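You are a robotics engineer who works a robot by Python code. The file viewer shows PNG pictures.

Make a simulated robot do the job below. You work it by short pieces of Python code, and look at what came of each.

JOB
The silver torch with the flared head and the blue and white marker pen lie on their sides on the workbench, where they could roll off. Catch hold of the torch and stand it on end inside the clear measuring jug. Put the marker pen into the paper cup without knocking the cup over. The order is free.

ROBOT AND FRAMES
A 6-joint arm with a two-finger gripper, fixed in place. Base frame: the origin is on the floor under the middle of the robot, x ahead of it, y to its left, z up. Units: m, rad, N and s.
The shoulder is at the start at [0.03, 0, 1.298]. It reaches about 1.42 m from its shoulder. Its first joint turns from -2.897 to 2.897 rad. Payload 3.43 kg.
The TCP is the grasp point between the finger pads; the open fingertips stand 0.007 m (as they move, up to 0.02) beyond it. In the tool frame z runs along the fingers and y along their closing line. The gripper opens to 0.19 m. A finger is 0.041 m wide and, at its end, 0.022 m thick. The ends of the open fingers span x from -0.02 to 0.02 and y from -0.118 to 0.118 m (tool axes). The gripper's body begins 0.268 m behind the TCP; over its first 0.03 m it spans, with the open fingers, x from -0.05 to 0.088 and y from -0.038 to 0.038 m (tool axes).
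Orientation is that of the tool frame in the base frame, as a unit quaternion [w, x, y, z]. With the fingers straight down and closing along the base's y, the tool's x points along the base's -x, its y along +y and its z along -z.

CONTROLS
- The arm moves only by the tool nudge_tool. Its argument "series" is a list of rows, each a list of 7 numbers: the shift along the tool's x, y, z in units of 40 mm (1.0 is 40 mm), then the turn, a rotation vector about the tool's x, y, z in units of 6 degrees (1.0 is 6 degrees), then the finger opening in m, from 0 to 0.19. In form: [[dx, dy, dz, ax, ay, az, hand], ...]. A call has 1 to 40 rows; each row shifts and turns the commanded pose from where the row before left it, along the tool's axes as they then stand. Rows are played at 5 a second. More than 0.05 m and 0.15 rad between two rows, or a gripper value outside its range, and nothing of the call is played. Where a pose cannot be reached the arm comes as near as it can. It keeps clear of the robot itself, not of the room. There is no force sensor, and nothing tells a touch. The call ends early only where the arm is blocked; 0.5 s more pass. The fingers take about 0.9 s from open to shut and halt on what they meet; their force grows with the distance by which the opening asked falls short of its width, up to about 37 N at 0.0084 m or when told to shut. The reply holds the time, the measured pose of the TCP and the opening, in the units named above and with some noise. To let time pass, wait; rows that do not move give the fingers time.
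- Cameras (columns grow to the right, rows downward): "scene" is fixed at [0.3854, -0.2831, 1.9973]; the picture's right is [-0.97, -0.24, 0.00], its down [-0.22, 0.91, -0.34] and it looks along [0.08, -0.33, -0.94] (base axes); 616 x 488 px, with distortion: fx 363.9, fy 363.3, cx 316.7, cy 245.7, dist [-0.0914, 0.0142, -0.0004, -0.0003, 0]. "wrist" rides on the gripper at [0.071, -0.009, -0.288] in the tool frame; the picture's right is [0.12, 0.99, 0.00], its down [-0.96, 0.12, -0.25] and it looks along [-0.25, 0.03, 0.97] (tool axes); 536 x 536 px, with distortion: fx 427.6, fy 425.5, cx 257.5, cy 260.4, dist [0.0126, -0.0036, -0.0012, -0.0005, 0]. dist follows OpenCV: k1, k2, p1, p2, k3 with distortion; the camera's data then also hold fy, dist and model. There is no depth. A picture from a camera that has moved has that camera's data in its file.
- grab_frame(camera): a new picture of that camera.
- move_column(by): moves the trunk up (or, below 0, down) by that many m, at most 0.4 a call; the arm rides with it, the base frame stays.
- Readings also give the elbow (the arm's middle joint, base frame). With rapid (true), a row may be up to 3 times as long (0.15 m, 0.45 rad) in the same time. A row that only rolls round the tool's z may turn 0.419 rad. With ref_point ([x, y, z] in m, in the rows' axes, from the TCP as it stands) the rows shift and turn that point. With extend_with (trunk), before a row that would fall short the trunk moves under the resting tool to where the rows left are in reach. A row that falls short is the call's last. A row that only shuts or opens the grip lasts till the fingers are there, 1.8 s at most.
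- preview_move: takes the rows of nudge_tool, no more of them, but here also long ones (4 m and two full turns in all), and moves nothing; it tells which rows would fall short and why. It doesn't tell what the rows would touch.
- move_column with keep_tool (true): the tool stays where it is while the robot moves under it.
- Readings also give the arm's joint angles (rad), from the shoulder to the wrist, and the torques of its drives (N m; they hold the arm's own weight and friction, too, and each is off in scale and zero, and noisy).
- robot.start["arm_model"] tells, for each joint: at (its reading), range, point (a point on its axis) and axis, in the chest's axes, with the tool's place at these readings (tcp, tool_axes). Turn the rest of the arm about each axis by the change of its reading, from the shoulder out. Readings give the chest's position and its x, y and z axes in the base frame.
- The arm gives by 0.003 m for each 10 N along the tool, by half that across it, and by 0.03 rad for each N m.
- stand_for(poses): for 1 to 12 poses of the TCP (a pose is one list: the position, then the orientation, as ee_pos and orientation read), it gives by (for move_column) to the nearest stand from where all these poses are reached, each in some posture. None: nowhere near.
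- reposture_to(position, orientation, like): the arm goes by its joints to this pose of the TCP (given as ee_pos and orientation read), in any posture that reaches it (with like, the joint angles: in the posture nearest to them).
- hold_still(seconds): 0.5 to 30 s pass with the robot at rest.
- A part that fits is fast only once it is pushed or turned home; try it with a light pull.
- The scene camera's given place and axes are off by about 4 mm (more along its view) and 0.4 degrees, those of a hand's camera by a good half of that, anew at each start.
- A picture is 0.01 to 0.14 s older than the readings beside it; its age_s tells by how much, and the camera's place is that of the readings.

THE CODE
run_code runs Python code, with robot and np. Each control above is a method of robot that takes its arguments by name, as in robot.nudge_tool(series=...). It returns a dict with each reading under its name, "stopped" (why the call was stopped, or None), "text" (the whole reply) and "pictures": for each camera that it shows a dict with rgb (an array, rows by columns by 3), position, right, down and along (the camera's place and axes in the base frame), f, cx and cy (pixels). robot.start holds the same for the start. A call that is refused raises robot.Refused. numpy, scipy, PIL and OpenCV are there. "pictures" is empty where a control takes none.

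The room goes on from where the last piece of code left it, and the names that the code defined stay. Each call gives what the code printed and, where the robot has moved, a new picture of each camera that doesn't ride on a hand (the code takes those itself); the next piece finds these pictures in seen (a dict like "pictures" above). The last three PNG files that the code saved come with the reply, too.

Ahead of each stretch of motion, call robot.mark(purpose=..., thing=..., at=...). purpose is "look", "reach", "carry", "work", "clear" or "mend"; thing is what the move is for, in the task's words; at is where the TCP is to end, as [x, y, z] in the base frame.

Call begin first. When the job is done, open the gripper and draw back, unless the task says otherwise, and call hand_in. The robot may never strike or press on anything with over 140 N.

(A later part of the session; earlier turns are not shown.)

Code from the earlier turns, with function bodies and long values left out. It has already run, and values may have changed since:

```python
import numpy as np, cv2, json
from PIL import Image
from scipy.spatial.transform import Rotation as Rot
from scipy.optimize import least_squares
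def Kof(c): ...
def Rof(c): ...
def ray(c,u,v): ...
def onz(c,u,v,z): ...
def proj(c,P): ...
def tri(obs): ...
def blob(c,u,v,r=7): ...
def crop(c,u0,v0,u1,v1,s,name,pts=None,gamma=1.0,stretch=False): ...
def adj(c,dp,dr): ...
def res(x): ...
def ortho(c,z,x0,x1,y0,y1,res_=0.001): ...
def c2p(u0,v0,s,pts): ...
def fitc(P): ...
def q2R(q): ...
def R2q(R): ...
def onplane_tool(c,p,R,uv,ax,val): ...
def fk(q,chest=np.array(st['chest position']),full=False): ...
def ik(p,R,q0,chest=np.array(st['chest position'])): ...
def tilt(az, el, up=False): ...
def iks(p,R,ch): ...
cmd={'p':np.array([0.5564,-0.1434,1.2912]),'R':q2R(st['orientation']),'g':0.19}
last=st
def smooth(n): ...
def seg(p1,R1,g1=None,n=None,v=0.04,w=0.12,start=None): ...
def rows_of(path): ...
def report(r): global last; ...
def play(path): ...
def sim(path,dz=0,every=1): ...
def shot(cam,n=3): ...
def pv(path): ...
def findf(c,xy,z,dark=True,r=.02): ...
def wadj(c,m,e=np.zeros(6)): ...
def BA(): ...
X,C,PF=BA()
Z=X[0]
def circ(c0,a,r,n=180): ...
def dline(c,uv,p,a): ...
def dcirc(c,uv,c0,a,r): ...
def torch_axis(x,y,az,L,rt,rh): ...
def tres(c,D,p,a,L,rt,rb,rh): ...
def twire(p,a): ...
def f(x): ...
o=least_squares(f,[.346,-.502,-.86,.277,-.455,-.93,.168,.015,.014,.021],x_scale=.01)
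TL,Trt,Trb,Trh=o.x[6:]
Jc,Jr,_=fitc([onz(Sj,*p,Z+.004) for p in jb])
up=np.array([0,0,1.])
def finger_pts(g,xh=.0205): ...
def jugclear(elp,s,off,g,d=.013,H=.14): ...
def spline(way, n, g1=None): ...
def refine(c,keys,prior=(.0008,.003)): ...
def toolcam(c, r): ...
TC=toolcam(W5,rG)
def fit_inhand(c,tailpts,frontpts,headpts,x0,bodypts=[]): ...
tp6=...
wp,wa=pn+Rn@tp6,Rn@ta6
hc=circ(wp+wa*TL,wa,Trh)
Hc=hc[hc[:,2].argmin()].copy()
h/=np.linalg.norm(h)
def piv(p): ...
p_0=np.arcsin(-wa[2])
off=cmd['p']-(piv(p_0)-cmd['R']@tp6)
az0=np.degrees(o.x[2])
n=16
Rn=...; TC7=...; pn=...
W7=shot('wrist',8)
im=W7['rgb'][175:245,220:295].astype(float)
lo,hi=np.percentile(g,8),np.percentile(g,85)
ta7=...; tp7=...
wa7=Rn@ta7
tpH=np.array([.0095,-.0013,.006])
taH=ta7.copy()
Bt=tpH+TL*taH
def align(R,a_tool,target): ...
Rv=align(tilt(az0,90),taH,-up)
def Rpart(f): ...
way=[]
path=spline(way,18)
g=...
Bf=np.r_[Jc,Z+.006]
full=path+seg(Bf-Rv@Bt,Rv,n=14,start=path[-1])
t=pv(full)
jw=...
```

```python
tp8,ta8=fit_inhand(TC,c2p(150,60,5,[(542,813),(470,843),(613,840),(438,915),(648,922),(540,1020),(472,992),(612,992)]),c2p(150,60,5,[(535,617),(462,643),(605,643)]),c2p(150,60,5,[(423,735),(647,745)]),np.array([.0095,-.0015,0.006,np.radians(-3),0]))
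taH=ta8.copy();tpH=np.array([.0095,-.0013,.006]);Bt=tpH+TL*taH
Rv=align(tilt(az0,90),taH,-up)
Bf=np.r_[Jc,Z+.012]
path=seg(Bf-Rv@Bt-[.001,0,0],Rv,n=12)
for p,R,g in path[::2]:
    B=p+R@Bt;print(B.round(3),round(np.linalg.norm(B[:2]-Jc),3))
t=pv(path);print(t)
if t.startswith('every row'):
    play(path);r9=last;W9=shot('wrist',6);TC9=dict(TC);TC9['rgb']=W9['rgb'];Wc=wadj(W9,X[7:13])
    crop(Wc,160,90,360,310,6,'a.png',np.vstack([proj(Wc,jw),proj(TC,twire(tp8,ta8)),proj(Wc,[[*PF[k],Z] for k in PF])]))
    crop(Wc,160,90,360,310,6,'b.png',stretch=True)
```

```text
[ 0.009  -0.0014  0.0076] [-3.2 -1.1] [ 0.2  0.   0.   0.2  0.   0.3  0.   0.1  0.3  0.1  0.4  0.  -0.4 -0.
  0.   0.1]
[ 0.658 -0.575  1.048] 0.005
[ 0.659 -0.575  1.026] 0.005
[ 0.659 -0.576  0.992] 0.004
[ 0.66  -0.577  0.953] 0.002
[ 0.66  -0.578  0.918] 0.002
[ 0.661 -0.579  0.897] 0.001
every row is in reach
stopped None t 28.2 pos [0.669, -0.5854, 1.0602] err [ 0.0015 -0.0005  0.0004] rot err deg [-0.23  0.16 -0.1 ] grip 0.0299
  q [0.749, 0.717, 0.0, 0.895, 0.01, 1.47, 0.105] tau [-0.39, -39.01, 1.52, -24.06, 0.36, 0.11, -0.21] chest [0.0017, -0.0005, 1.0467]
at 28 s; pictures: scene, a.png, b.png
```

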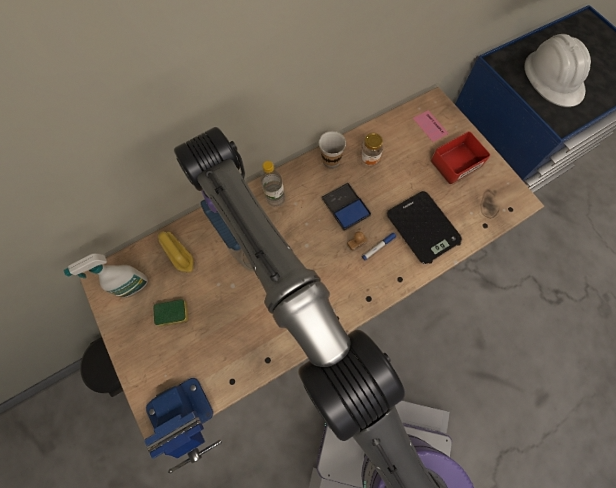

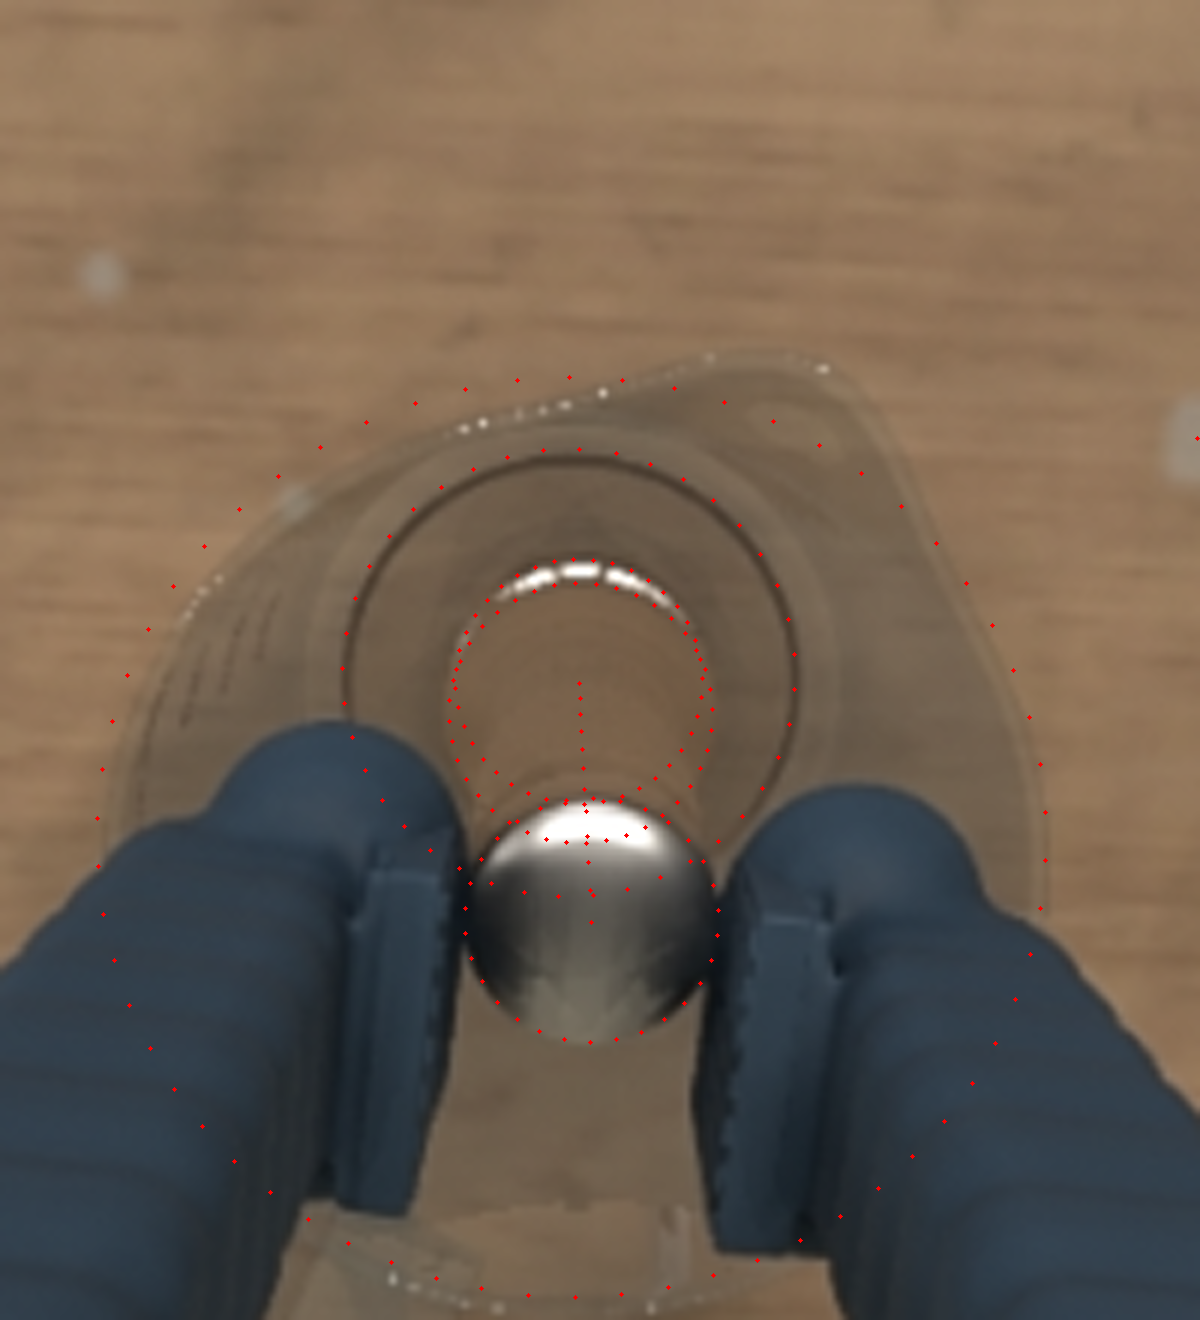

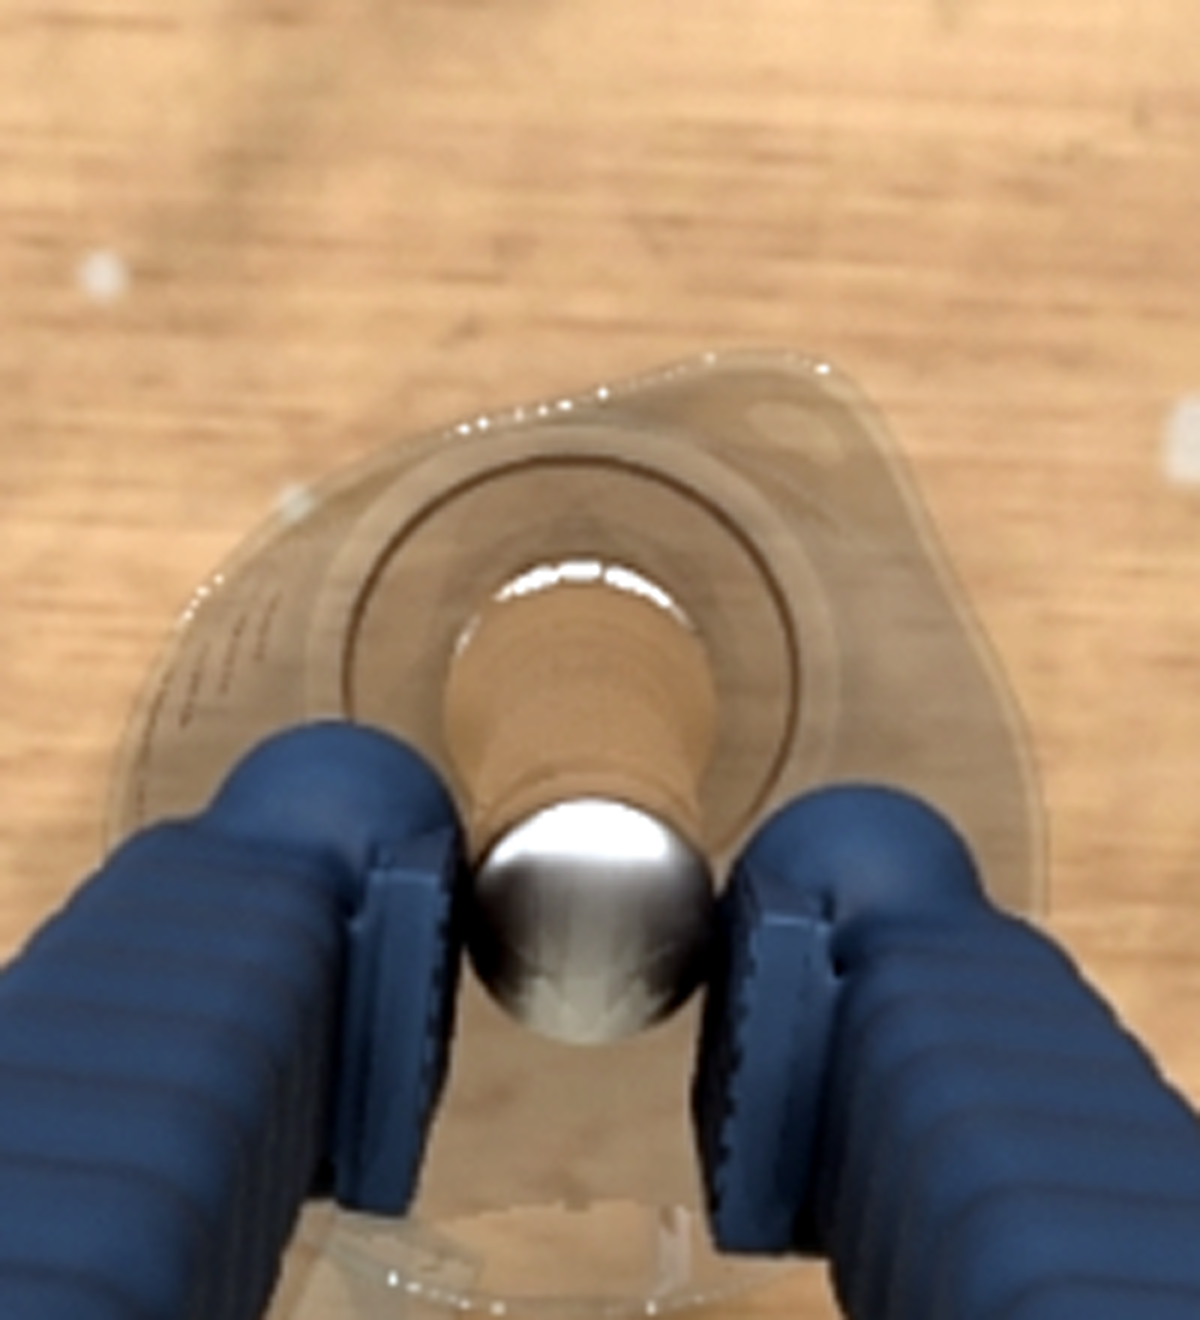

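```python
play(seg(cmd['p']-[0,0,.007],Rv,n=4))
W10=shot('wrist',6);Wc=wadj(W10,X[7:13])
crop(Wc,160,90,360,310,5,'a.png',np.vstack([proj(Wc,jw),proj(TC,twire(tp8,ta8))]),stretch=True)
```

```text
stopped None t 29.3 pos [0.6688, -0.5853, 1.052] err [ 0.0013 -0.0004 -0.0008] rot err deg [-0.23  0.16 -0.1 ] grip 0.0299
  q [0.747, 0.719, 0.0, 0.908, 0.01, 1.457, 0.105] tau [-0.91, -39.31, 1.18, -24.2, 0.54, 0.12, -0.11] chest [0.0017, -0.0006, 1.0467]
at 29 s; pictures: scene, a.png
```

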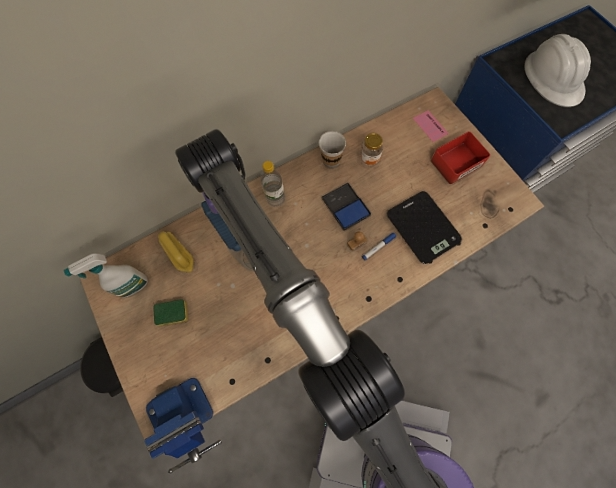

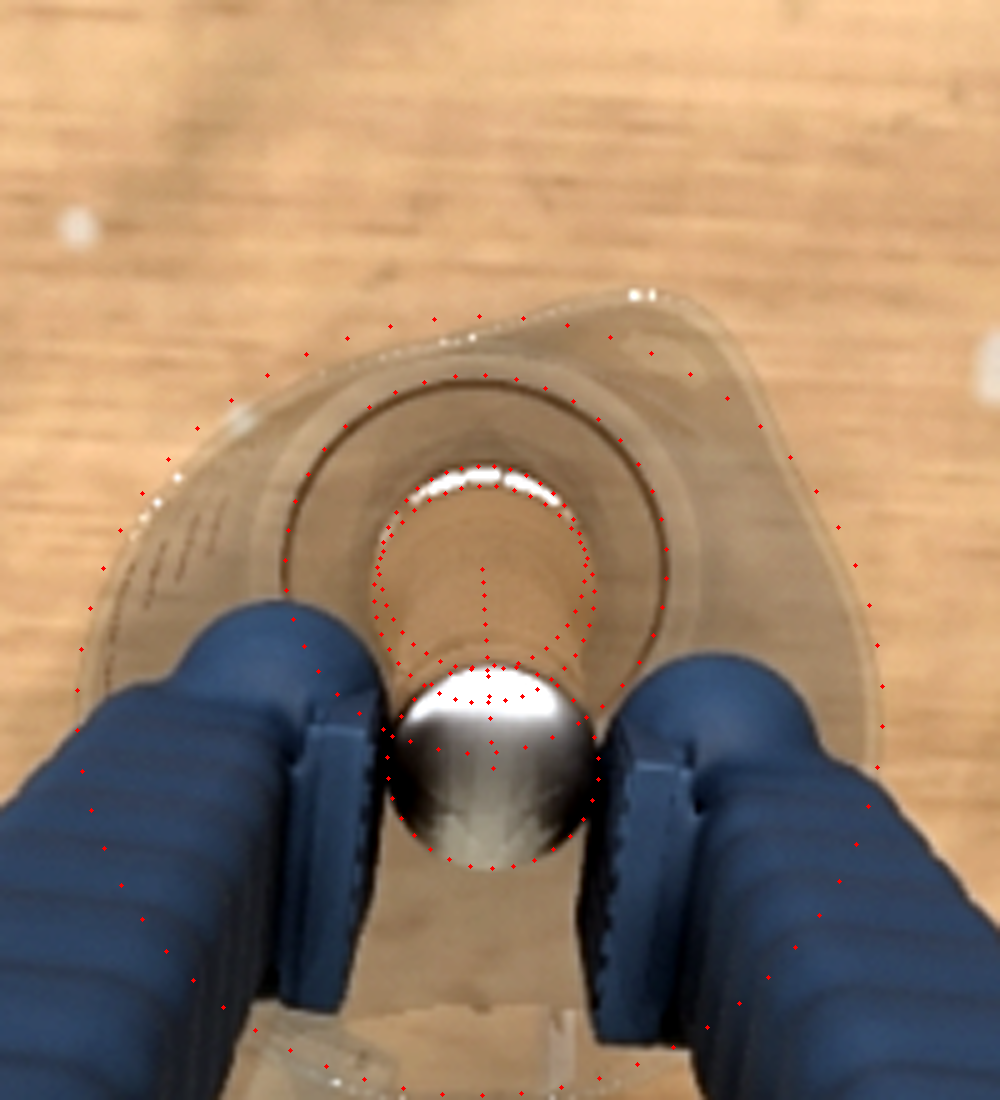

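```python
play(seg(cmd['p']-[0,0,.003],Rv,n=2))
```

```text
stopped None t 30.2 pos [0.6695, -0.5849, 1.0511] err [0.002  0.     0.0013] rot err deg [-0.33  0.21 -0.11] grip 0.0299
  q [0.745, 0.719, 0.0, 0.909, 0.009, 1.454, 0.106] tau [-1.71, -37.89, 1.63, -22.57, 0.8, 0.09, -0.05] chest [0.0016, -0.0006, 1.0467]
at 30 s; pictures: scene
```

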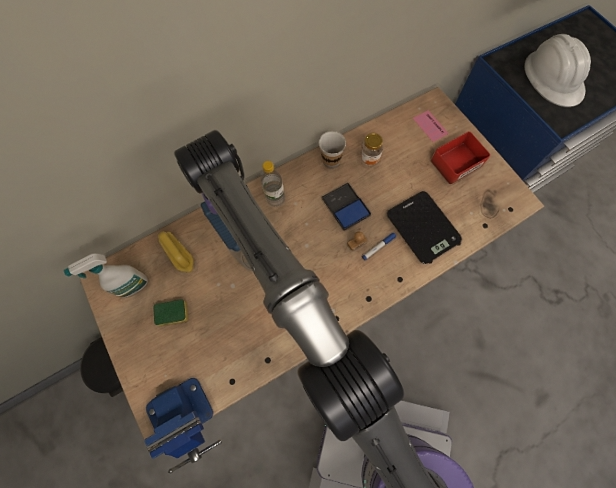

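```python
W11=shot('wrist',6);Wc=wadj(W11,X[7:13])
crop(Wc,205,160,310,275,9,'a.png',stretch=True);crop(W10,205,160,310,275,9,'b.png',stretch=True)
def shift(a,b,box):
    u0,v0,u1,v1=box;A=a['rgb'][v0:v1,u0:u1].mean(2).astype(np.float32);B=b['rgb'][v0:v1,u0:u1].mean(2).astype(np.float32)
    M=np.eye(2,3,dtype=np.float32);cc,M=cv2.findTransformECC(A,B,M,cv2.MOTION_TRANSLATION,(3,100,1e-6),None,1);return M[:,2].round(2)
print('head',shift(W10,W11,(235,177,280,200)),'tail',shift(W10,W11,(240,218,278,268)),'left pad',shift(W10,W11,(195,205,232,250)),'ring',shift(W10,W11,(228,160,285,176)))
```

```text
head [-0.09  0.01] tail [ 0.02 -0.  ] left pad [-0.05  0.02] ring [ 0.3  -0.61]
at 30 s; pictures: a.png, b.png
```

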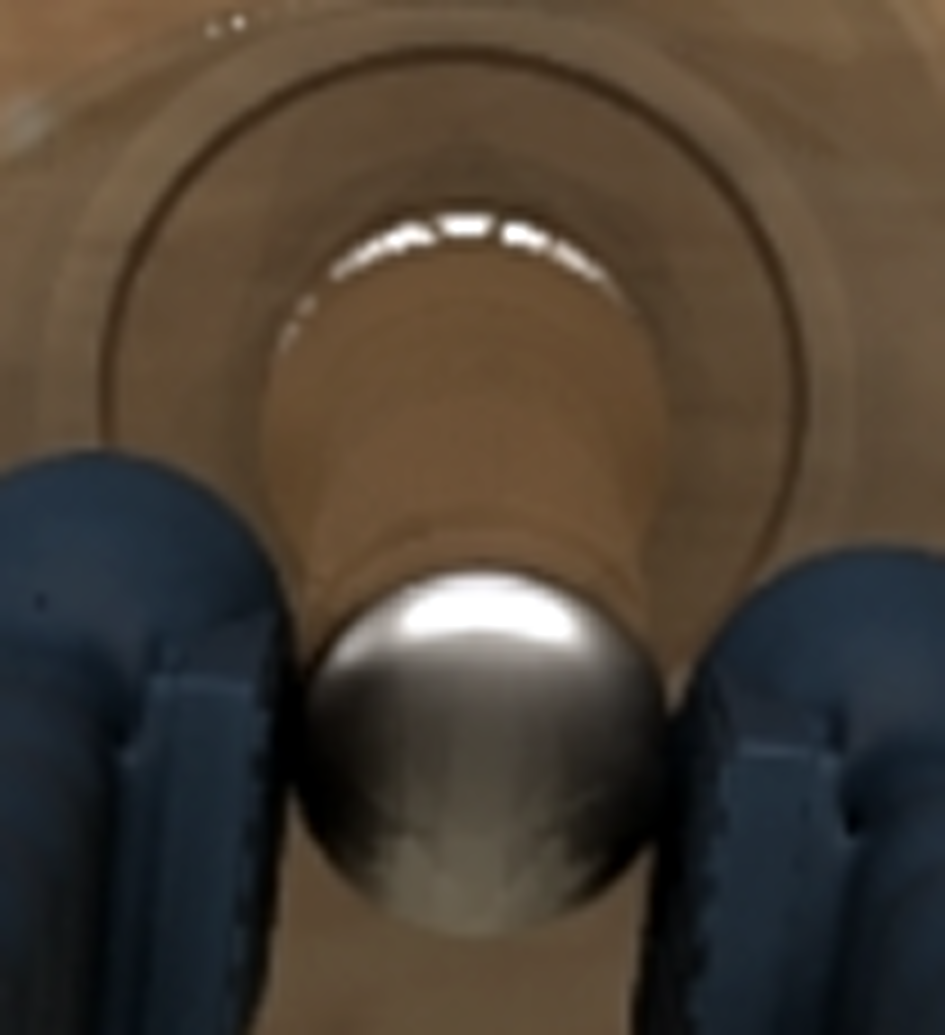

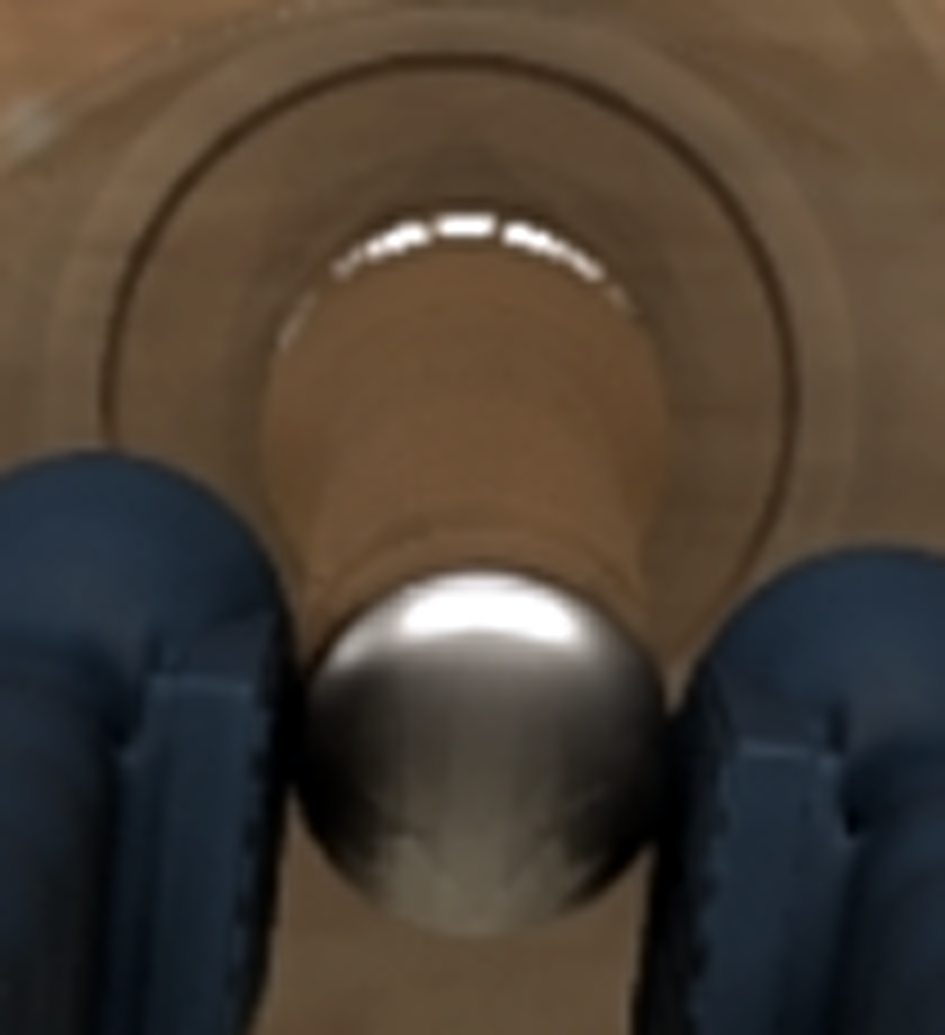

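```python
play(seg(cmd['p']-[0,0,.002],Rv,n=2))
W12=shot('wrist',6)
print('head',shift(W11,W12,(235,177,280,200)),'tail',shift(W11,W12,(240,218,278,268)),'ring',shift(W11,W12,(228,160,285,176)))
```

```text
stopped None t 30.8 pos [0.6684, -0.5846, 1.0515] err [0.0009 0.0003 0.0037] rot err deg [-0.12 -0.14  0.01] grip 0.0299
  q [0.747, 0.716, 0.0, 0.918, 0.012, 1.447, 0.105] tau [-2.37, -33.57, 1.1, -19.17, 0.57, 0.45, -0.04] chest [0.0012, -0.0003, 1.0467]
Traceback (most recent call last):
  File "code30", line 4, in <module>
    print('head',shift(W11,W12,(235,177,280,200)),'tail',shift(W11,W12,(240,218,278,268)),'ring',shift(W11,W12,(228,160,285,176)))
                                                                                                 ~~~~~^^^^^^^^^^^^^^^^^^^^^^^^^^^
  File "code29", line 6, in shift
    M=np.eye(2,3,dtype=np.float32);cc,M=cv2.findTransformECC(A,B,M,cv2.MOTION_TRANSLATION,(3,100,1e-6),None,1);return M[:,2].round(2)
                                        ~~~~~~~~~~~~~~~~~~~~^^^^^^^^^^^^^^^^^^^^^^^^^^^^^^^^^^^^^^^^^^^^^^^^^^
cv2.error: OpenCV(4.12.0) /io/opencv/modules/video/src/ecc.cpp:589: error: (-7:Iterations do not converge) The algorithm stopped before its convergence. The correlation is going to be minimized. Images may be uncorrelated or non-overlapped in function 'findTransformECC'
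at 31 s; pictures: scene
```

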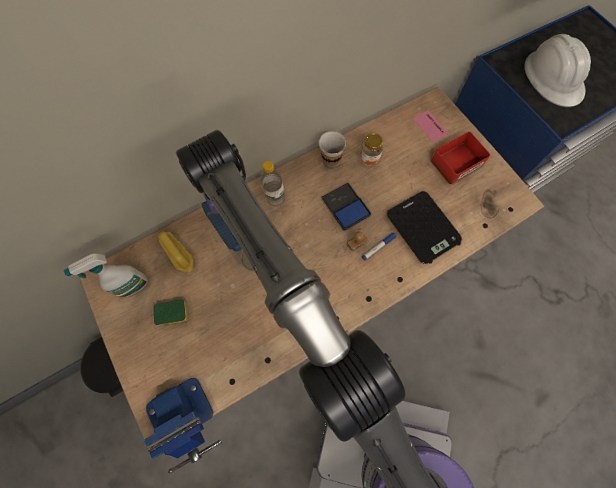

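```python
p=cmd['p'].copy();pu=p+[0,0,.002]
top=pu+np.array([0,0,.045])
robot.mark(purpose='clear',thing='silver torch',at=top.tolist())
path=[(pu,Rv,.027),(pu,Rv,.034),(pu,Rv,.042),(pu,Rv,.05),(pu,Rv,.05)]
path+=seg(top,Rv,.05,n=5,start=path[-1])
t=pv(path);print(t)
if t.startswith('every row'):
    play(path);W13=shot('wrist',6);Wc=wadj(W13,X[7:13])
    crop(Wc,160,90,360,310,5,'a.png',np.vstack([proj(Wc,jw),proj(Wc,twire(np.r_[Jc,Z+.004+TL],-up))]),stretch=True)
# marker from the earlier pictures
def fit_marker(c,side,ends,x0):
    def f(x):
        p=np.array([x[0],x[1],Z+x[4]]);a=np.array([np.cos(x[2]),np.sin(x[2]),0])
        r=[dline(c,u,p,a)-x[4] for u in side]
        r+=[(onz(c,*ends[0],Z+x[4])-p)@a,(onz(c,*ends[1],Z+x[4])-p)@a-x[3]];return np.array(r)*1000
    o_=least_squares(f,x0,x_scale=.003);print(o_.x.round(4),np.degrees(o_.x[2]).round(1),o_.fun.round(1));return o_.x
mx=fit_marker(C['W1'],c2p(110,175,10,[(200,208),(380,187),(460,180),(880,132),(200,317),(400,292),(460,284),(880,235)]),c2p(110,175,10,[(130,268),(962,178)]),[.238,-.762,.89,.136,.009])
for n,p_ in(('mt',(458,462)),('mc',(845,172))): print(n,onz(C['S'],*c2p(325,220,12,[p_])[0],Z+.009))
```

```text
every row is in reach
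stopped None t 33.7 pos [0.6688, -0.5841, 1.0944] err [ 0.0013  0.0008 -0.0004] rot err deg [-0.08  0.22 -0.1 ] grip 0.0495
  q [0.747, 0.73, 0.0, 0.789, 0.01, 1.566, 0.106] tau [-1.3, -38.48, 1.84, -22.25, 0.49, 0.06, -0.07] chest [0.0017, -0.0006, 1.0467]
[ 0.2377 -0.7629  0.9064  0.1381  0.0083] 51.9 [ 0.2  0.2 -0.1 -0.4  0.4  0.  -0.1 -0.3 -0.   0. ]
mt [ 0.32331467 -0.65439873  0.89101921]
mc [ 0.23623001 -0.76152806  0.89101921]
at 34 s; pictures: scene, a.png
```

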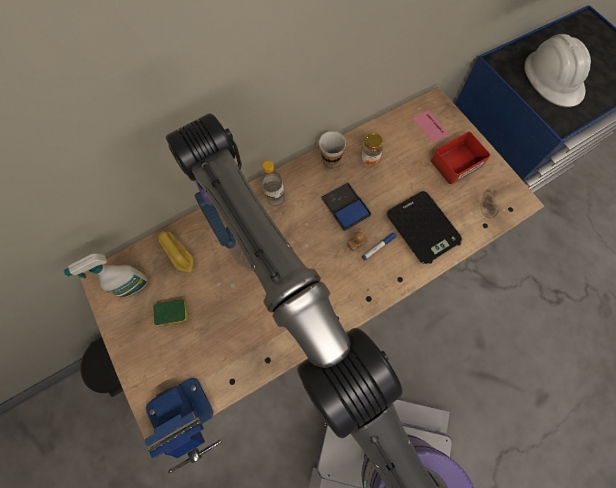

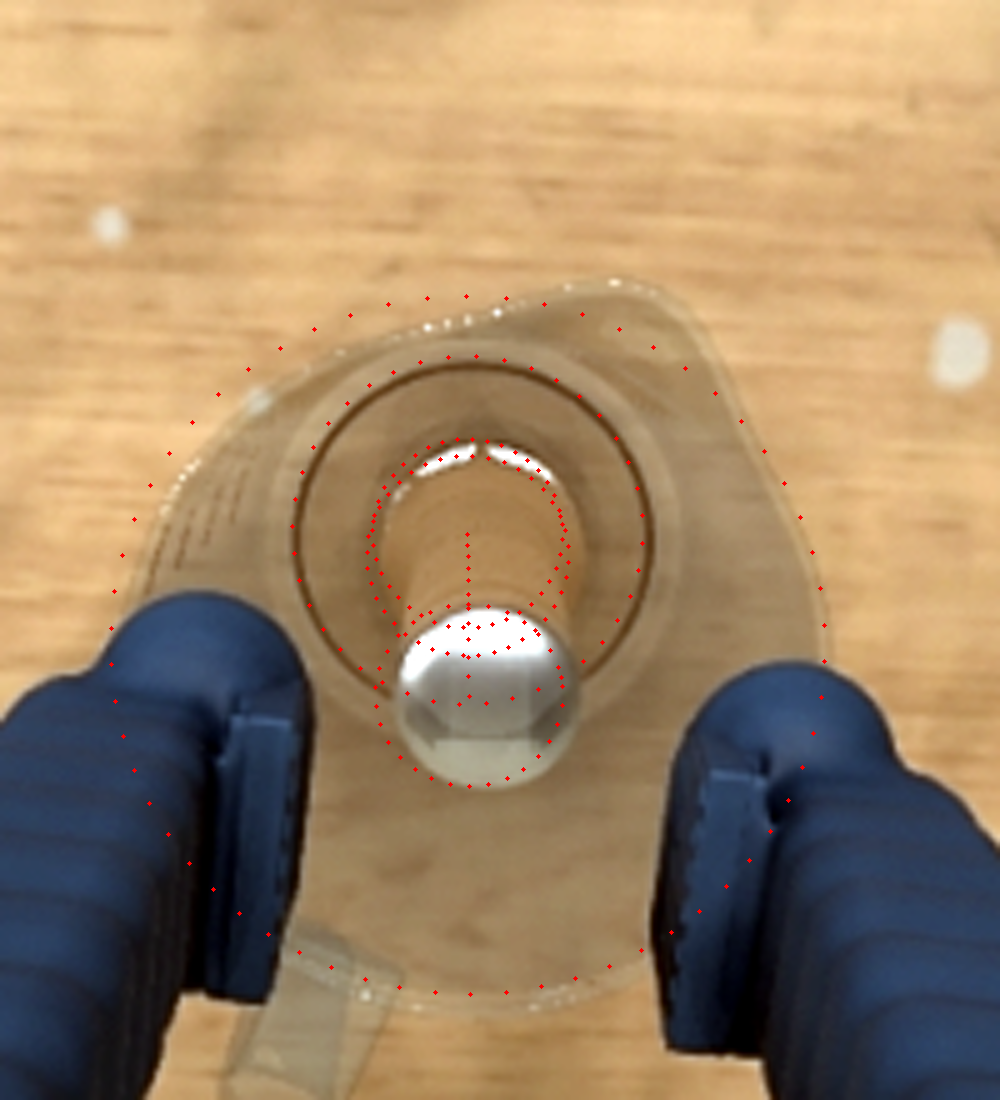

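```python
crop(C['W1'],0,105,140,255,8,'a.png',gamma=.55);crop(C['S'],380,185,470,270,12,'b.png',gamma=.55)
Cc=np.array([.5045,-.9915]);cw=np.vstack([circ(np.r_[Cc,Z],up,.0313,30),circ(np.r_[Cc,Z+.107],up,.0457,50)])
crop(C['W2'],90,430,180,536,9,'c.png',proj(C['W2'],cw))
```

```text
at 34 s; pictures: a.png, b.png, c.png
```

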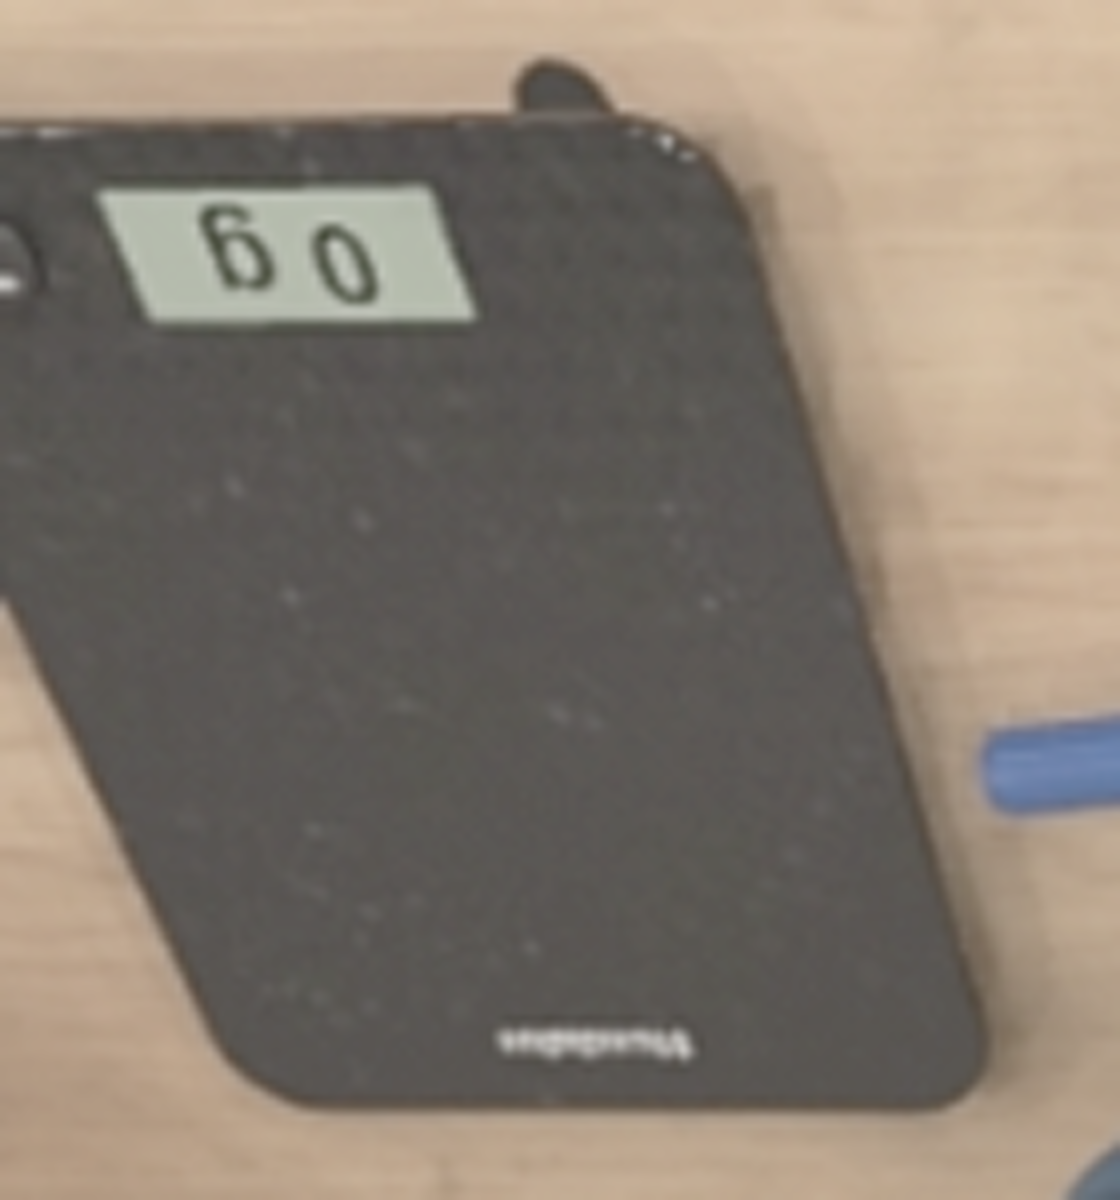

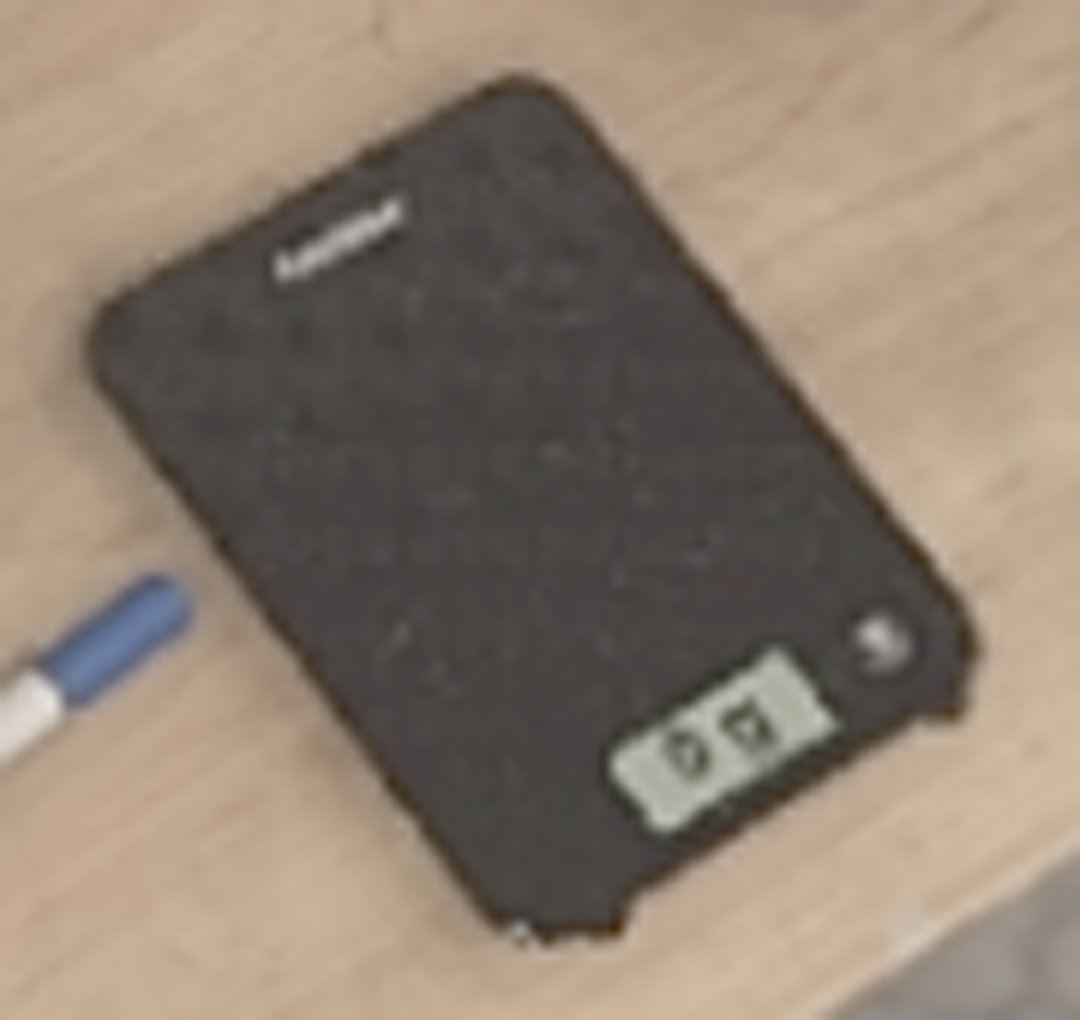

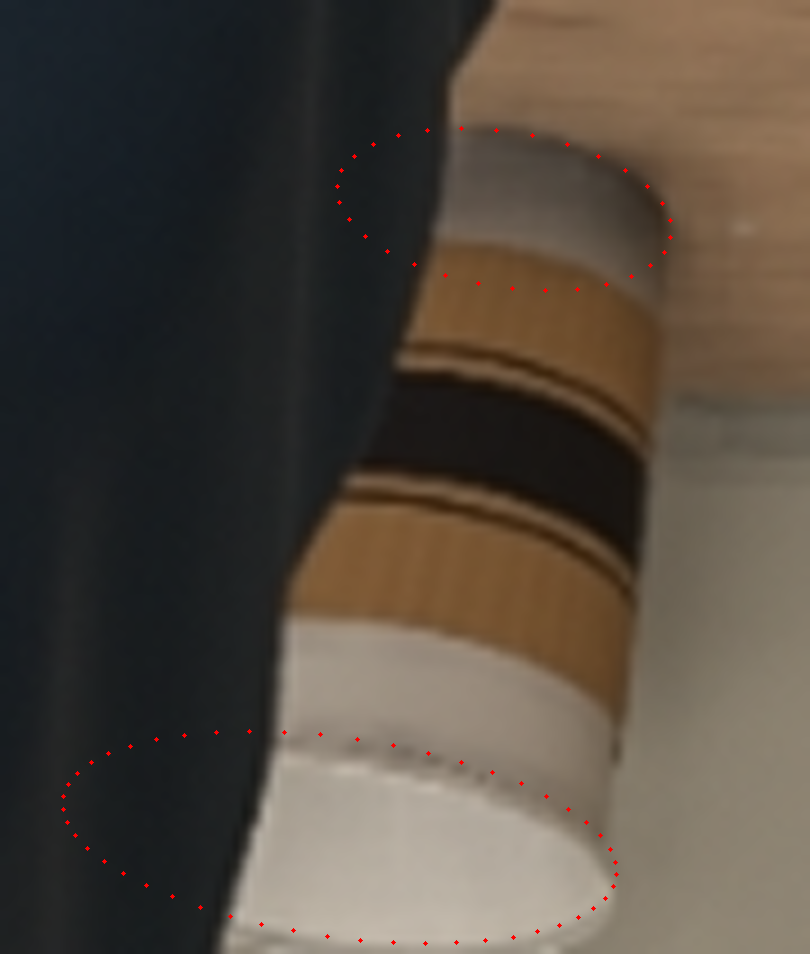

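```python
for a,b in(((597,1044),(340,240)),((478,320),(608,758)),((430,185),(660,835))):
    print(tri([(C['W1'],*c2p(0,105,8,[a])[0]),(C['S'],*c2p(380,185,12,[b])[0])]))
Mp=np.array([.2371,-.7623,Z+.0087]);maz=51.5;Ma=np.array([np.cos(np.radians(maz)),np.sin(np.radians(maz)),0]);Mn=np.cross(up,Ma);ML=.138;Mr=.0087
for pt in[(130,415),(220,540),(330,700)]:
    P=onz(C['S'],*c2p(380,185,12,[pt])[0],Z+.015)-Mp;print('scale edge',(P@Ma).round(4),(P@Mn).round(4))
Rm=tilt(maz,62,True);Gm=Mp+.016*Ma;Gm[2]=Z+.0215
prem=Gm-.02*Rm[:,2]+[0,0,.03]
def Rbetween(Ra,Rb,f): return Ra@Rot.from_rotvec(f*Rot.from_matrix(Ra.T@Rb).as_rotvec()).as_matrix()
way=[(np.array([.56,-.61,1.105]),Rbetween(cmd['R'],Rm,.22),.05),(np.array([.32,-.725,1.04]),Rbetween(cmd['R'],Rm,.85),.047),(prem,Rm,.045)]
path=spline(way,22);sim(path,every=2)
print(np.abs(np.array(rows_of(path))).max(0))
print(pv(path+seg(Gm,Rm,n=6,start=path[-1])))
```

```text
(array([ 0.21238705, -0.87351975,  0.89926694]), [0.00015356021825102024, 0.00015356021825086344])
(array([ 0.11795038, -0.73748765,  0.89950818]), [0.0007579415244160903, 0.0007579415244160572])
(array([ 0.10047708, -0.71961119,  0.89893107]), [0.0002048801303651607, 0.00020488013036526267])
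scale edge -0.0205 -0.0465
scale edge -0.0153 -0.0034
scale edge -0.0078 0.0498
0 [ 0.664 -0.586  1.095] [0.75 0.73 0.   0.8  0.02 1.56 0.11] True dq 0.01
2 [ 0.64  -0.59   1.099] [0.79 0.71 0.   0.82 0.03 1.57 0.14] True dq 0.02
4 [ 0.596 -0.6    1.104] [0.85 0.69 0.   0.86 0.07 1.6  0.2 ] True dq 0.03
6 [ 0.543 -0.615  1.105] [0.93 0.68 0.   0.88 0.11 1.64 0.28] True dq 0.04
8 [ 0.486 -0.639  1.099] [1.04 0.69 0.   0.87 0.16 1.69 0.39] True dq 0.06
10 [ 0.428 -0.669  1.085] [1.15 0.74 0.   0.84 0.22 1.75 0.51] True dq 0.06
12 [ 0.373 -0.699  1.065] [1.25 0.79 0.   0.8  0.27 1.79 0.62] True dq 0.05
14 [ 0.325 -0.723  1.042] [1.34 0.84 0.   0.77 0.31 1.81 0.7 ] True dq 0.04
16 [ 0.286 -0.74   1.011] [1.4  0.87 0.   0.79 0.32 1.8  0.74] True dq 0.03
18 [ 0.258 -0.751  0.975] [1.45 0.9  0.   0.82 0.33 1.76 0.75] True dq 0.02
20 [ 0.243 -0.756  0.954] [1.47 0.92 0.   0.83 0.34 1.74 0.76] True dq 0.01
21 [ 0.241 -0.757  0.951] [1.47 0.93 0.   0.84 0.34 1.74 0.77] True dq 0.0
[0.54470195 0.78971714 0.27238759 0.22113427 0.34025038 1.06546518
 0.05      ]
every row is in reach
at 34 s; pictures: scene
```

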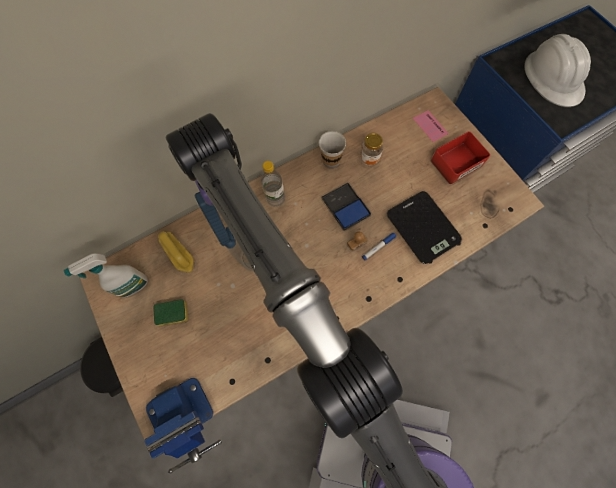

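```python
robot.mark(purpose='reach',thing='blue and white marker pen',at=Gm.tolist())
play(path);W14=shot('wrist',4);Wc=wadj(W14,X[7:13])
def mwire(p,a): return np.vstack([circ(p,a,Mr,16),circ(p+a*ML,a,Mr,16),p+np.outer(np.linspace(0,ML,12),a)])
crop(Wc,130,20,400,340,4,'a.png',proj(Wc,np.vstack([mwire(Mp,Ma)]+[[*PF[k],Z] for k in PF])))
```

```text
stopped None t 38.5 pos [0.2401, -0.7555, 0.9507] err [-0.0011  0.0016 -0.0005] rot err deg [-0.01 -0.29  0.04] grip 0.0456
  q [1.475, 0.923, 0.0, 0.84, 0.339, 1.735, 0.761] tau [-1.05, -43.12, 1.12, -21.15, 1.0, 0.72, -0.11] chest [0.0011, -0.0005, 1.0467]
at 38 s; pictures: scene, a.png
```

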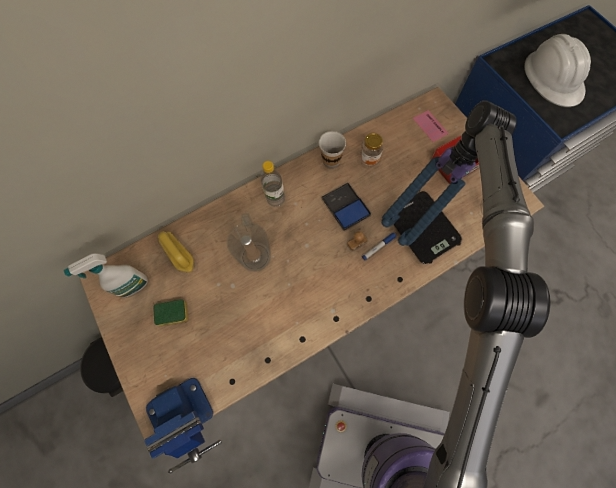

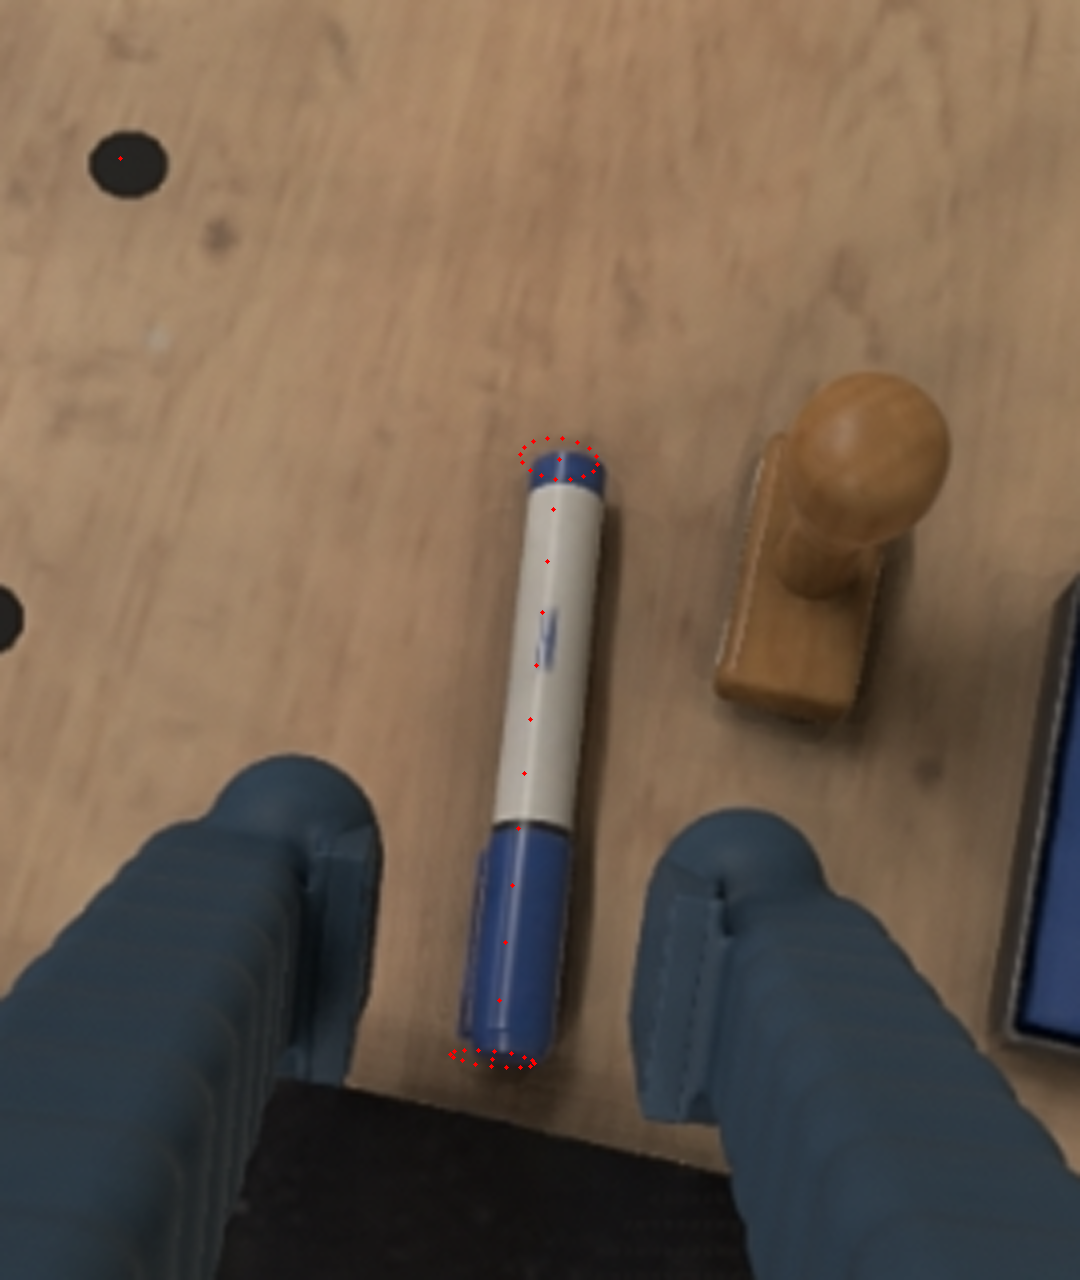

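```python
mx=fit_marker(Wc,c2p(130,20,4,[(528,500),(497,810),(604,505),(574,815)]),c2p(130,20,4,[(510,1052),(567,470)]),[.238,-.762,.9,.136,.0085])
Mp=np.array([mx[0],mx[1],Z+mx[4]]);Ma=np.array([np.cos(mx[2]),np.sin(mx[2]),0]);ML=mx[3];Mr=mx[4];Mn=np.cross(up,Ma)
Rm=tilt(np.degrees(mx[2]),62,True);Gm=Mp+.015*Ma+.0005*Mn;Gm[2]=Z+.022
print(Gm, (Gm-cmd['p']).round(4))
Gc=Gm-np.array([-.0006,.0008,0])
robot.mark(purpose='reach',thing='blue and white marker pen',at=Gm.tolist())
path=seg(Gc,Rm,.04,n=7);play(path)
W15=shot('wrist',3);Wc=wadj(W15,X[7:13])
crop(Wc,170,70,360,340,4,'a.png',proj(Wc,mwire(Mp,Ma)))
```

```text
[ 0.2413 -0.7632  0.9078  0.1339  0.0084] 52.0 [ 0.1 -0.1  0.1 -0.1 -0.  -0. ]
[ 0.25010372 -0.75108952  0.90401921] [ 0.0089  0.006  -0.0472]
stopped None t 40.8 pos [0.252, -0.7491, 0.9046] err [0.0013 0.0028 0.0006] rot err deg [-0.01  0.23 -0.42] grip 0.0396
  q [1.459, 0.927, 0.0, 0.935, 0.333, 1.635, 0.744] tau [-1.85, -42.74, 1.47, -21.26, 1.02, 0.75, 0.02] chest [-0.0013, -0.0011, 1.0478]
at 41 s; pictures: scene, a.png
```

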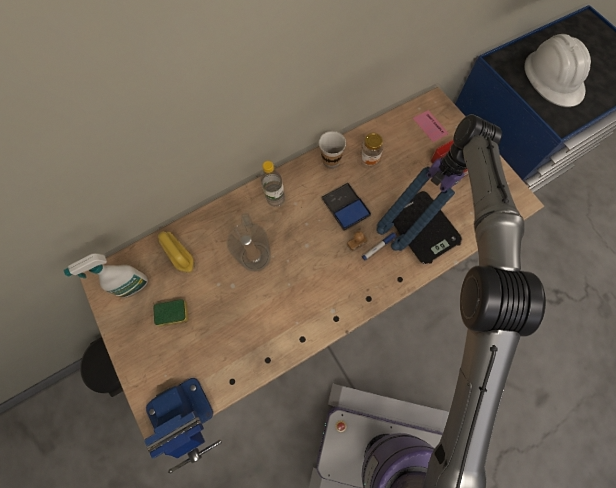

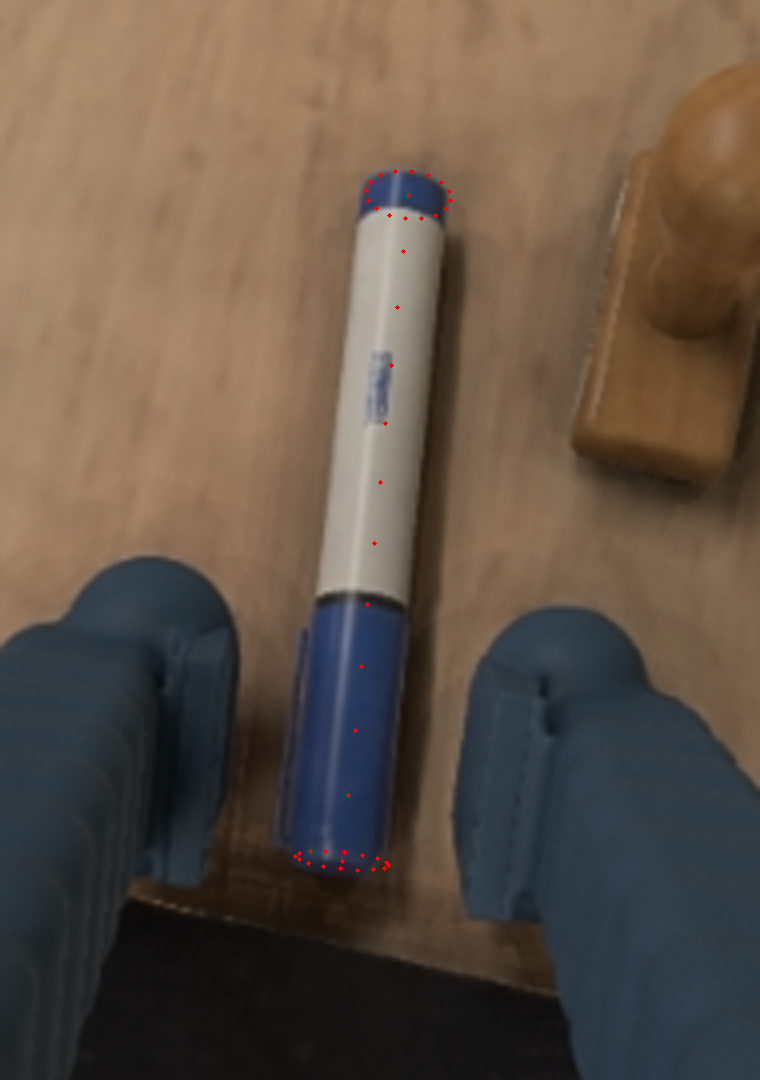

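```python
G2=Gc-[0,0,.0015]
play([(G2,Rm,.032),(G2,Rm,.024),(G2,Rm,.018),(G2,Rm,.012),(G2,Rm,.012)]);rM=last
W16=shot('wrist',3);Wc=wadj(W16,X[7:13])
crop(Wc,170,70,360,340,4,'a.png',proj(Wc,mwire(Mp,Ma)))
```

```text
stopped None t 42.3 pos [0.2521, -0.7493, 0.9045] err [0.0014 0.0026 0.002 ] rot err deg [-0.28  0.32 -0.07] grip 0.02
  q [1.459, 0.927, 0.0, 0.935, 0.332, 1.634, 0.738] tau [-1.13, -40.51, 1.31, -19.95, 0.62, 0.02, -0.02] chest [-0.0013, -0.0009, 1.0478]
at 42 s; pictures: scene, a.png
```

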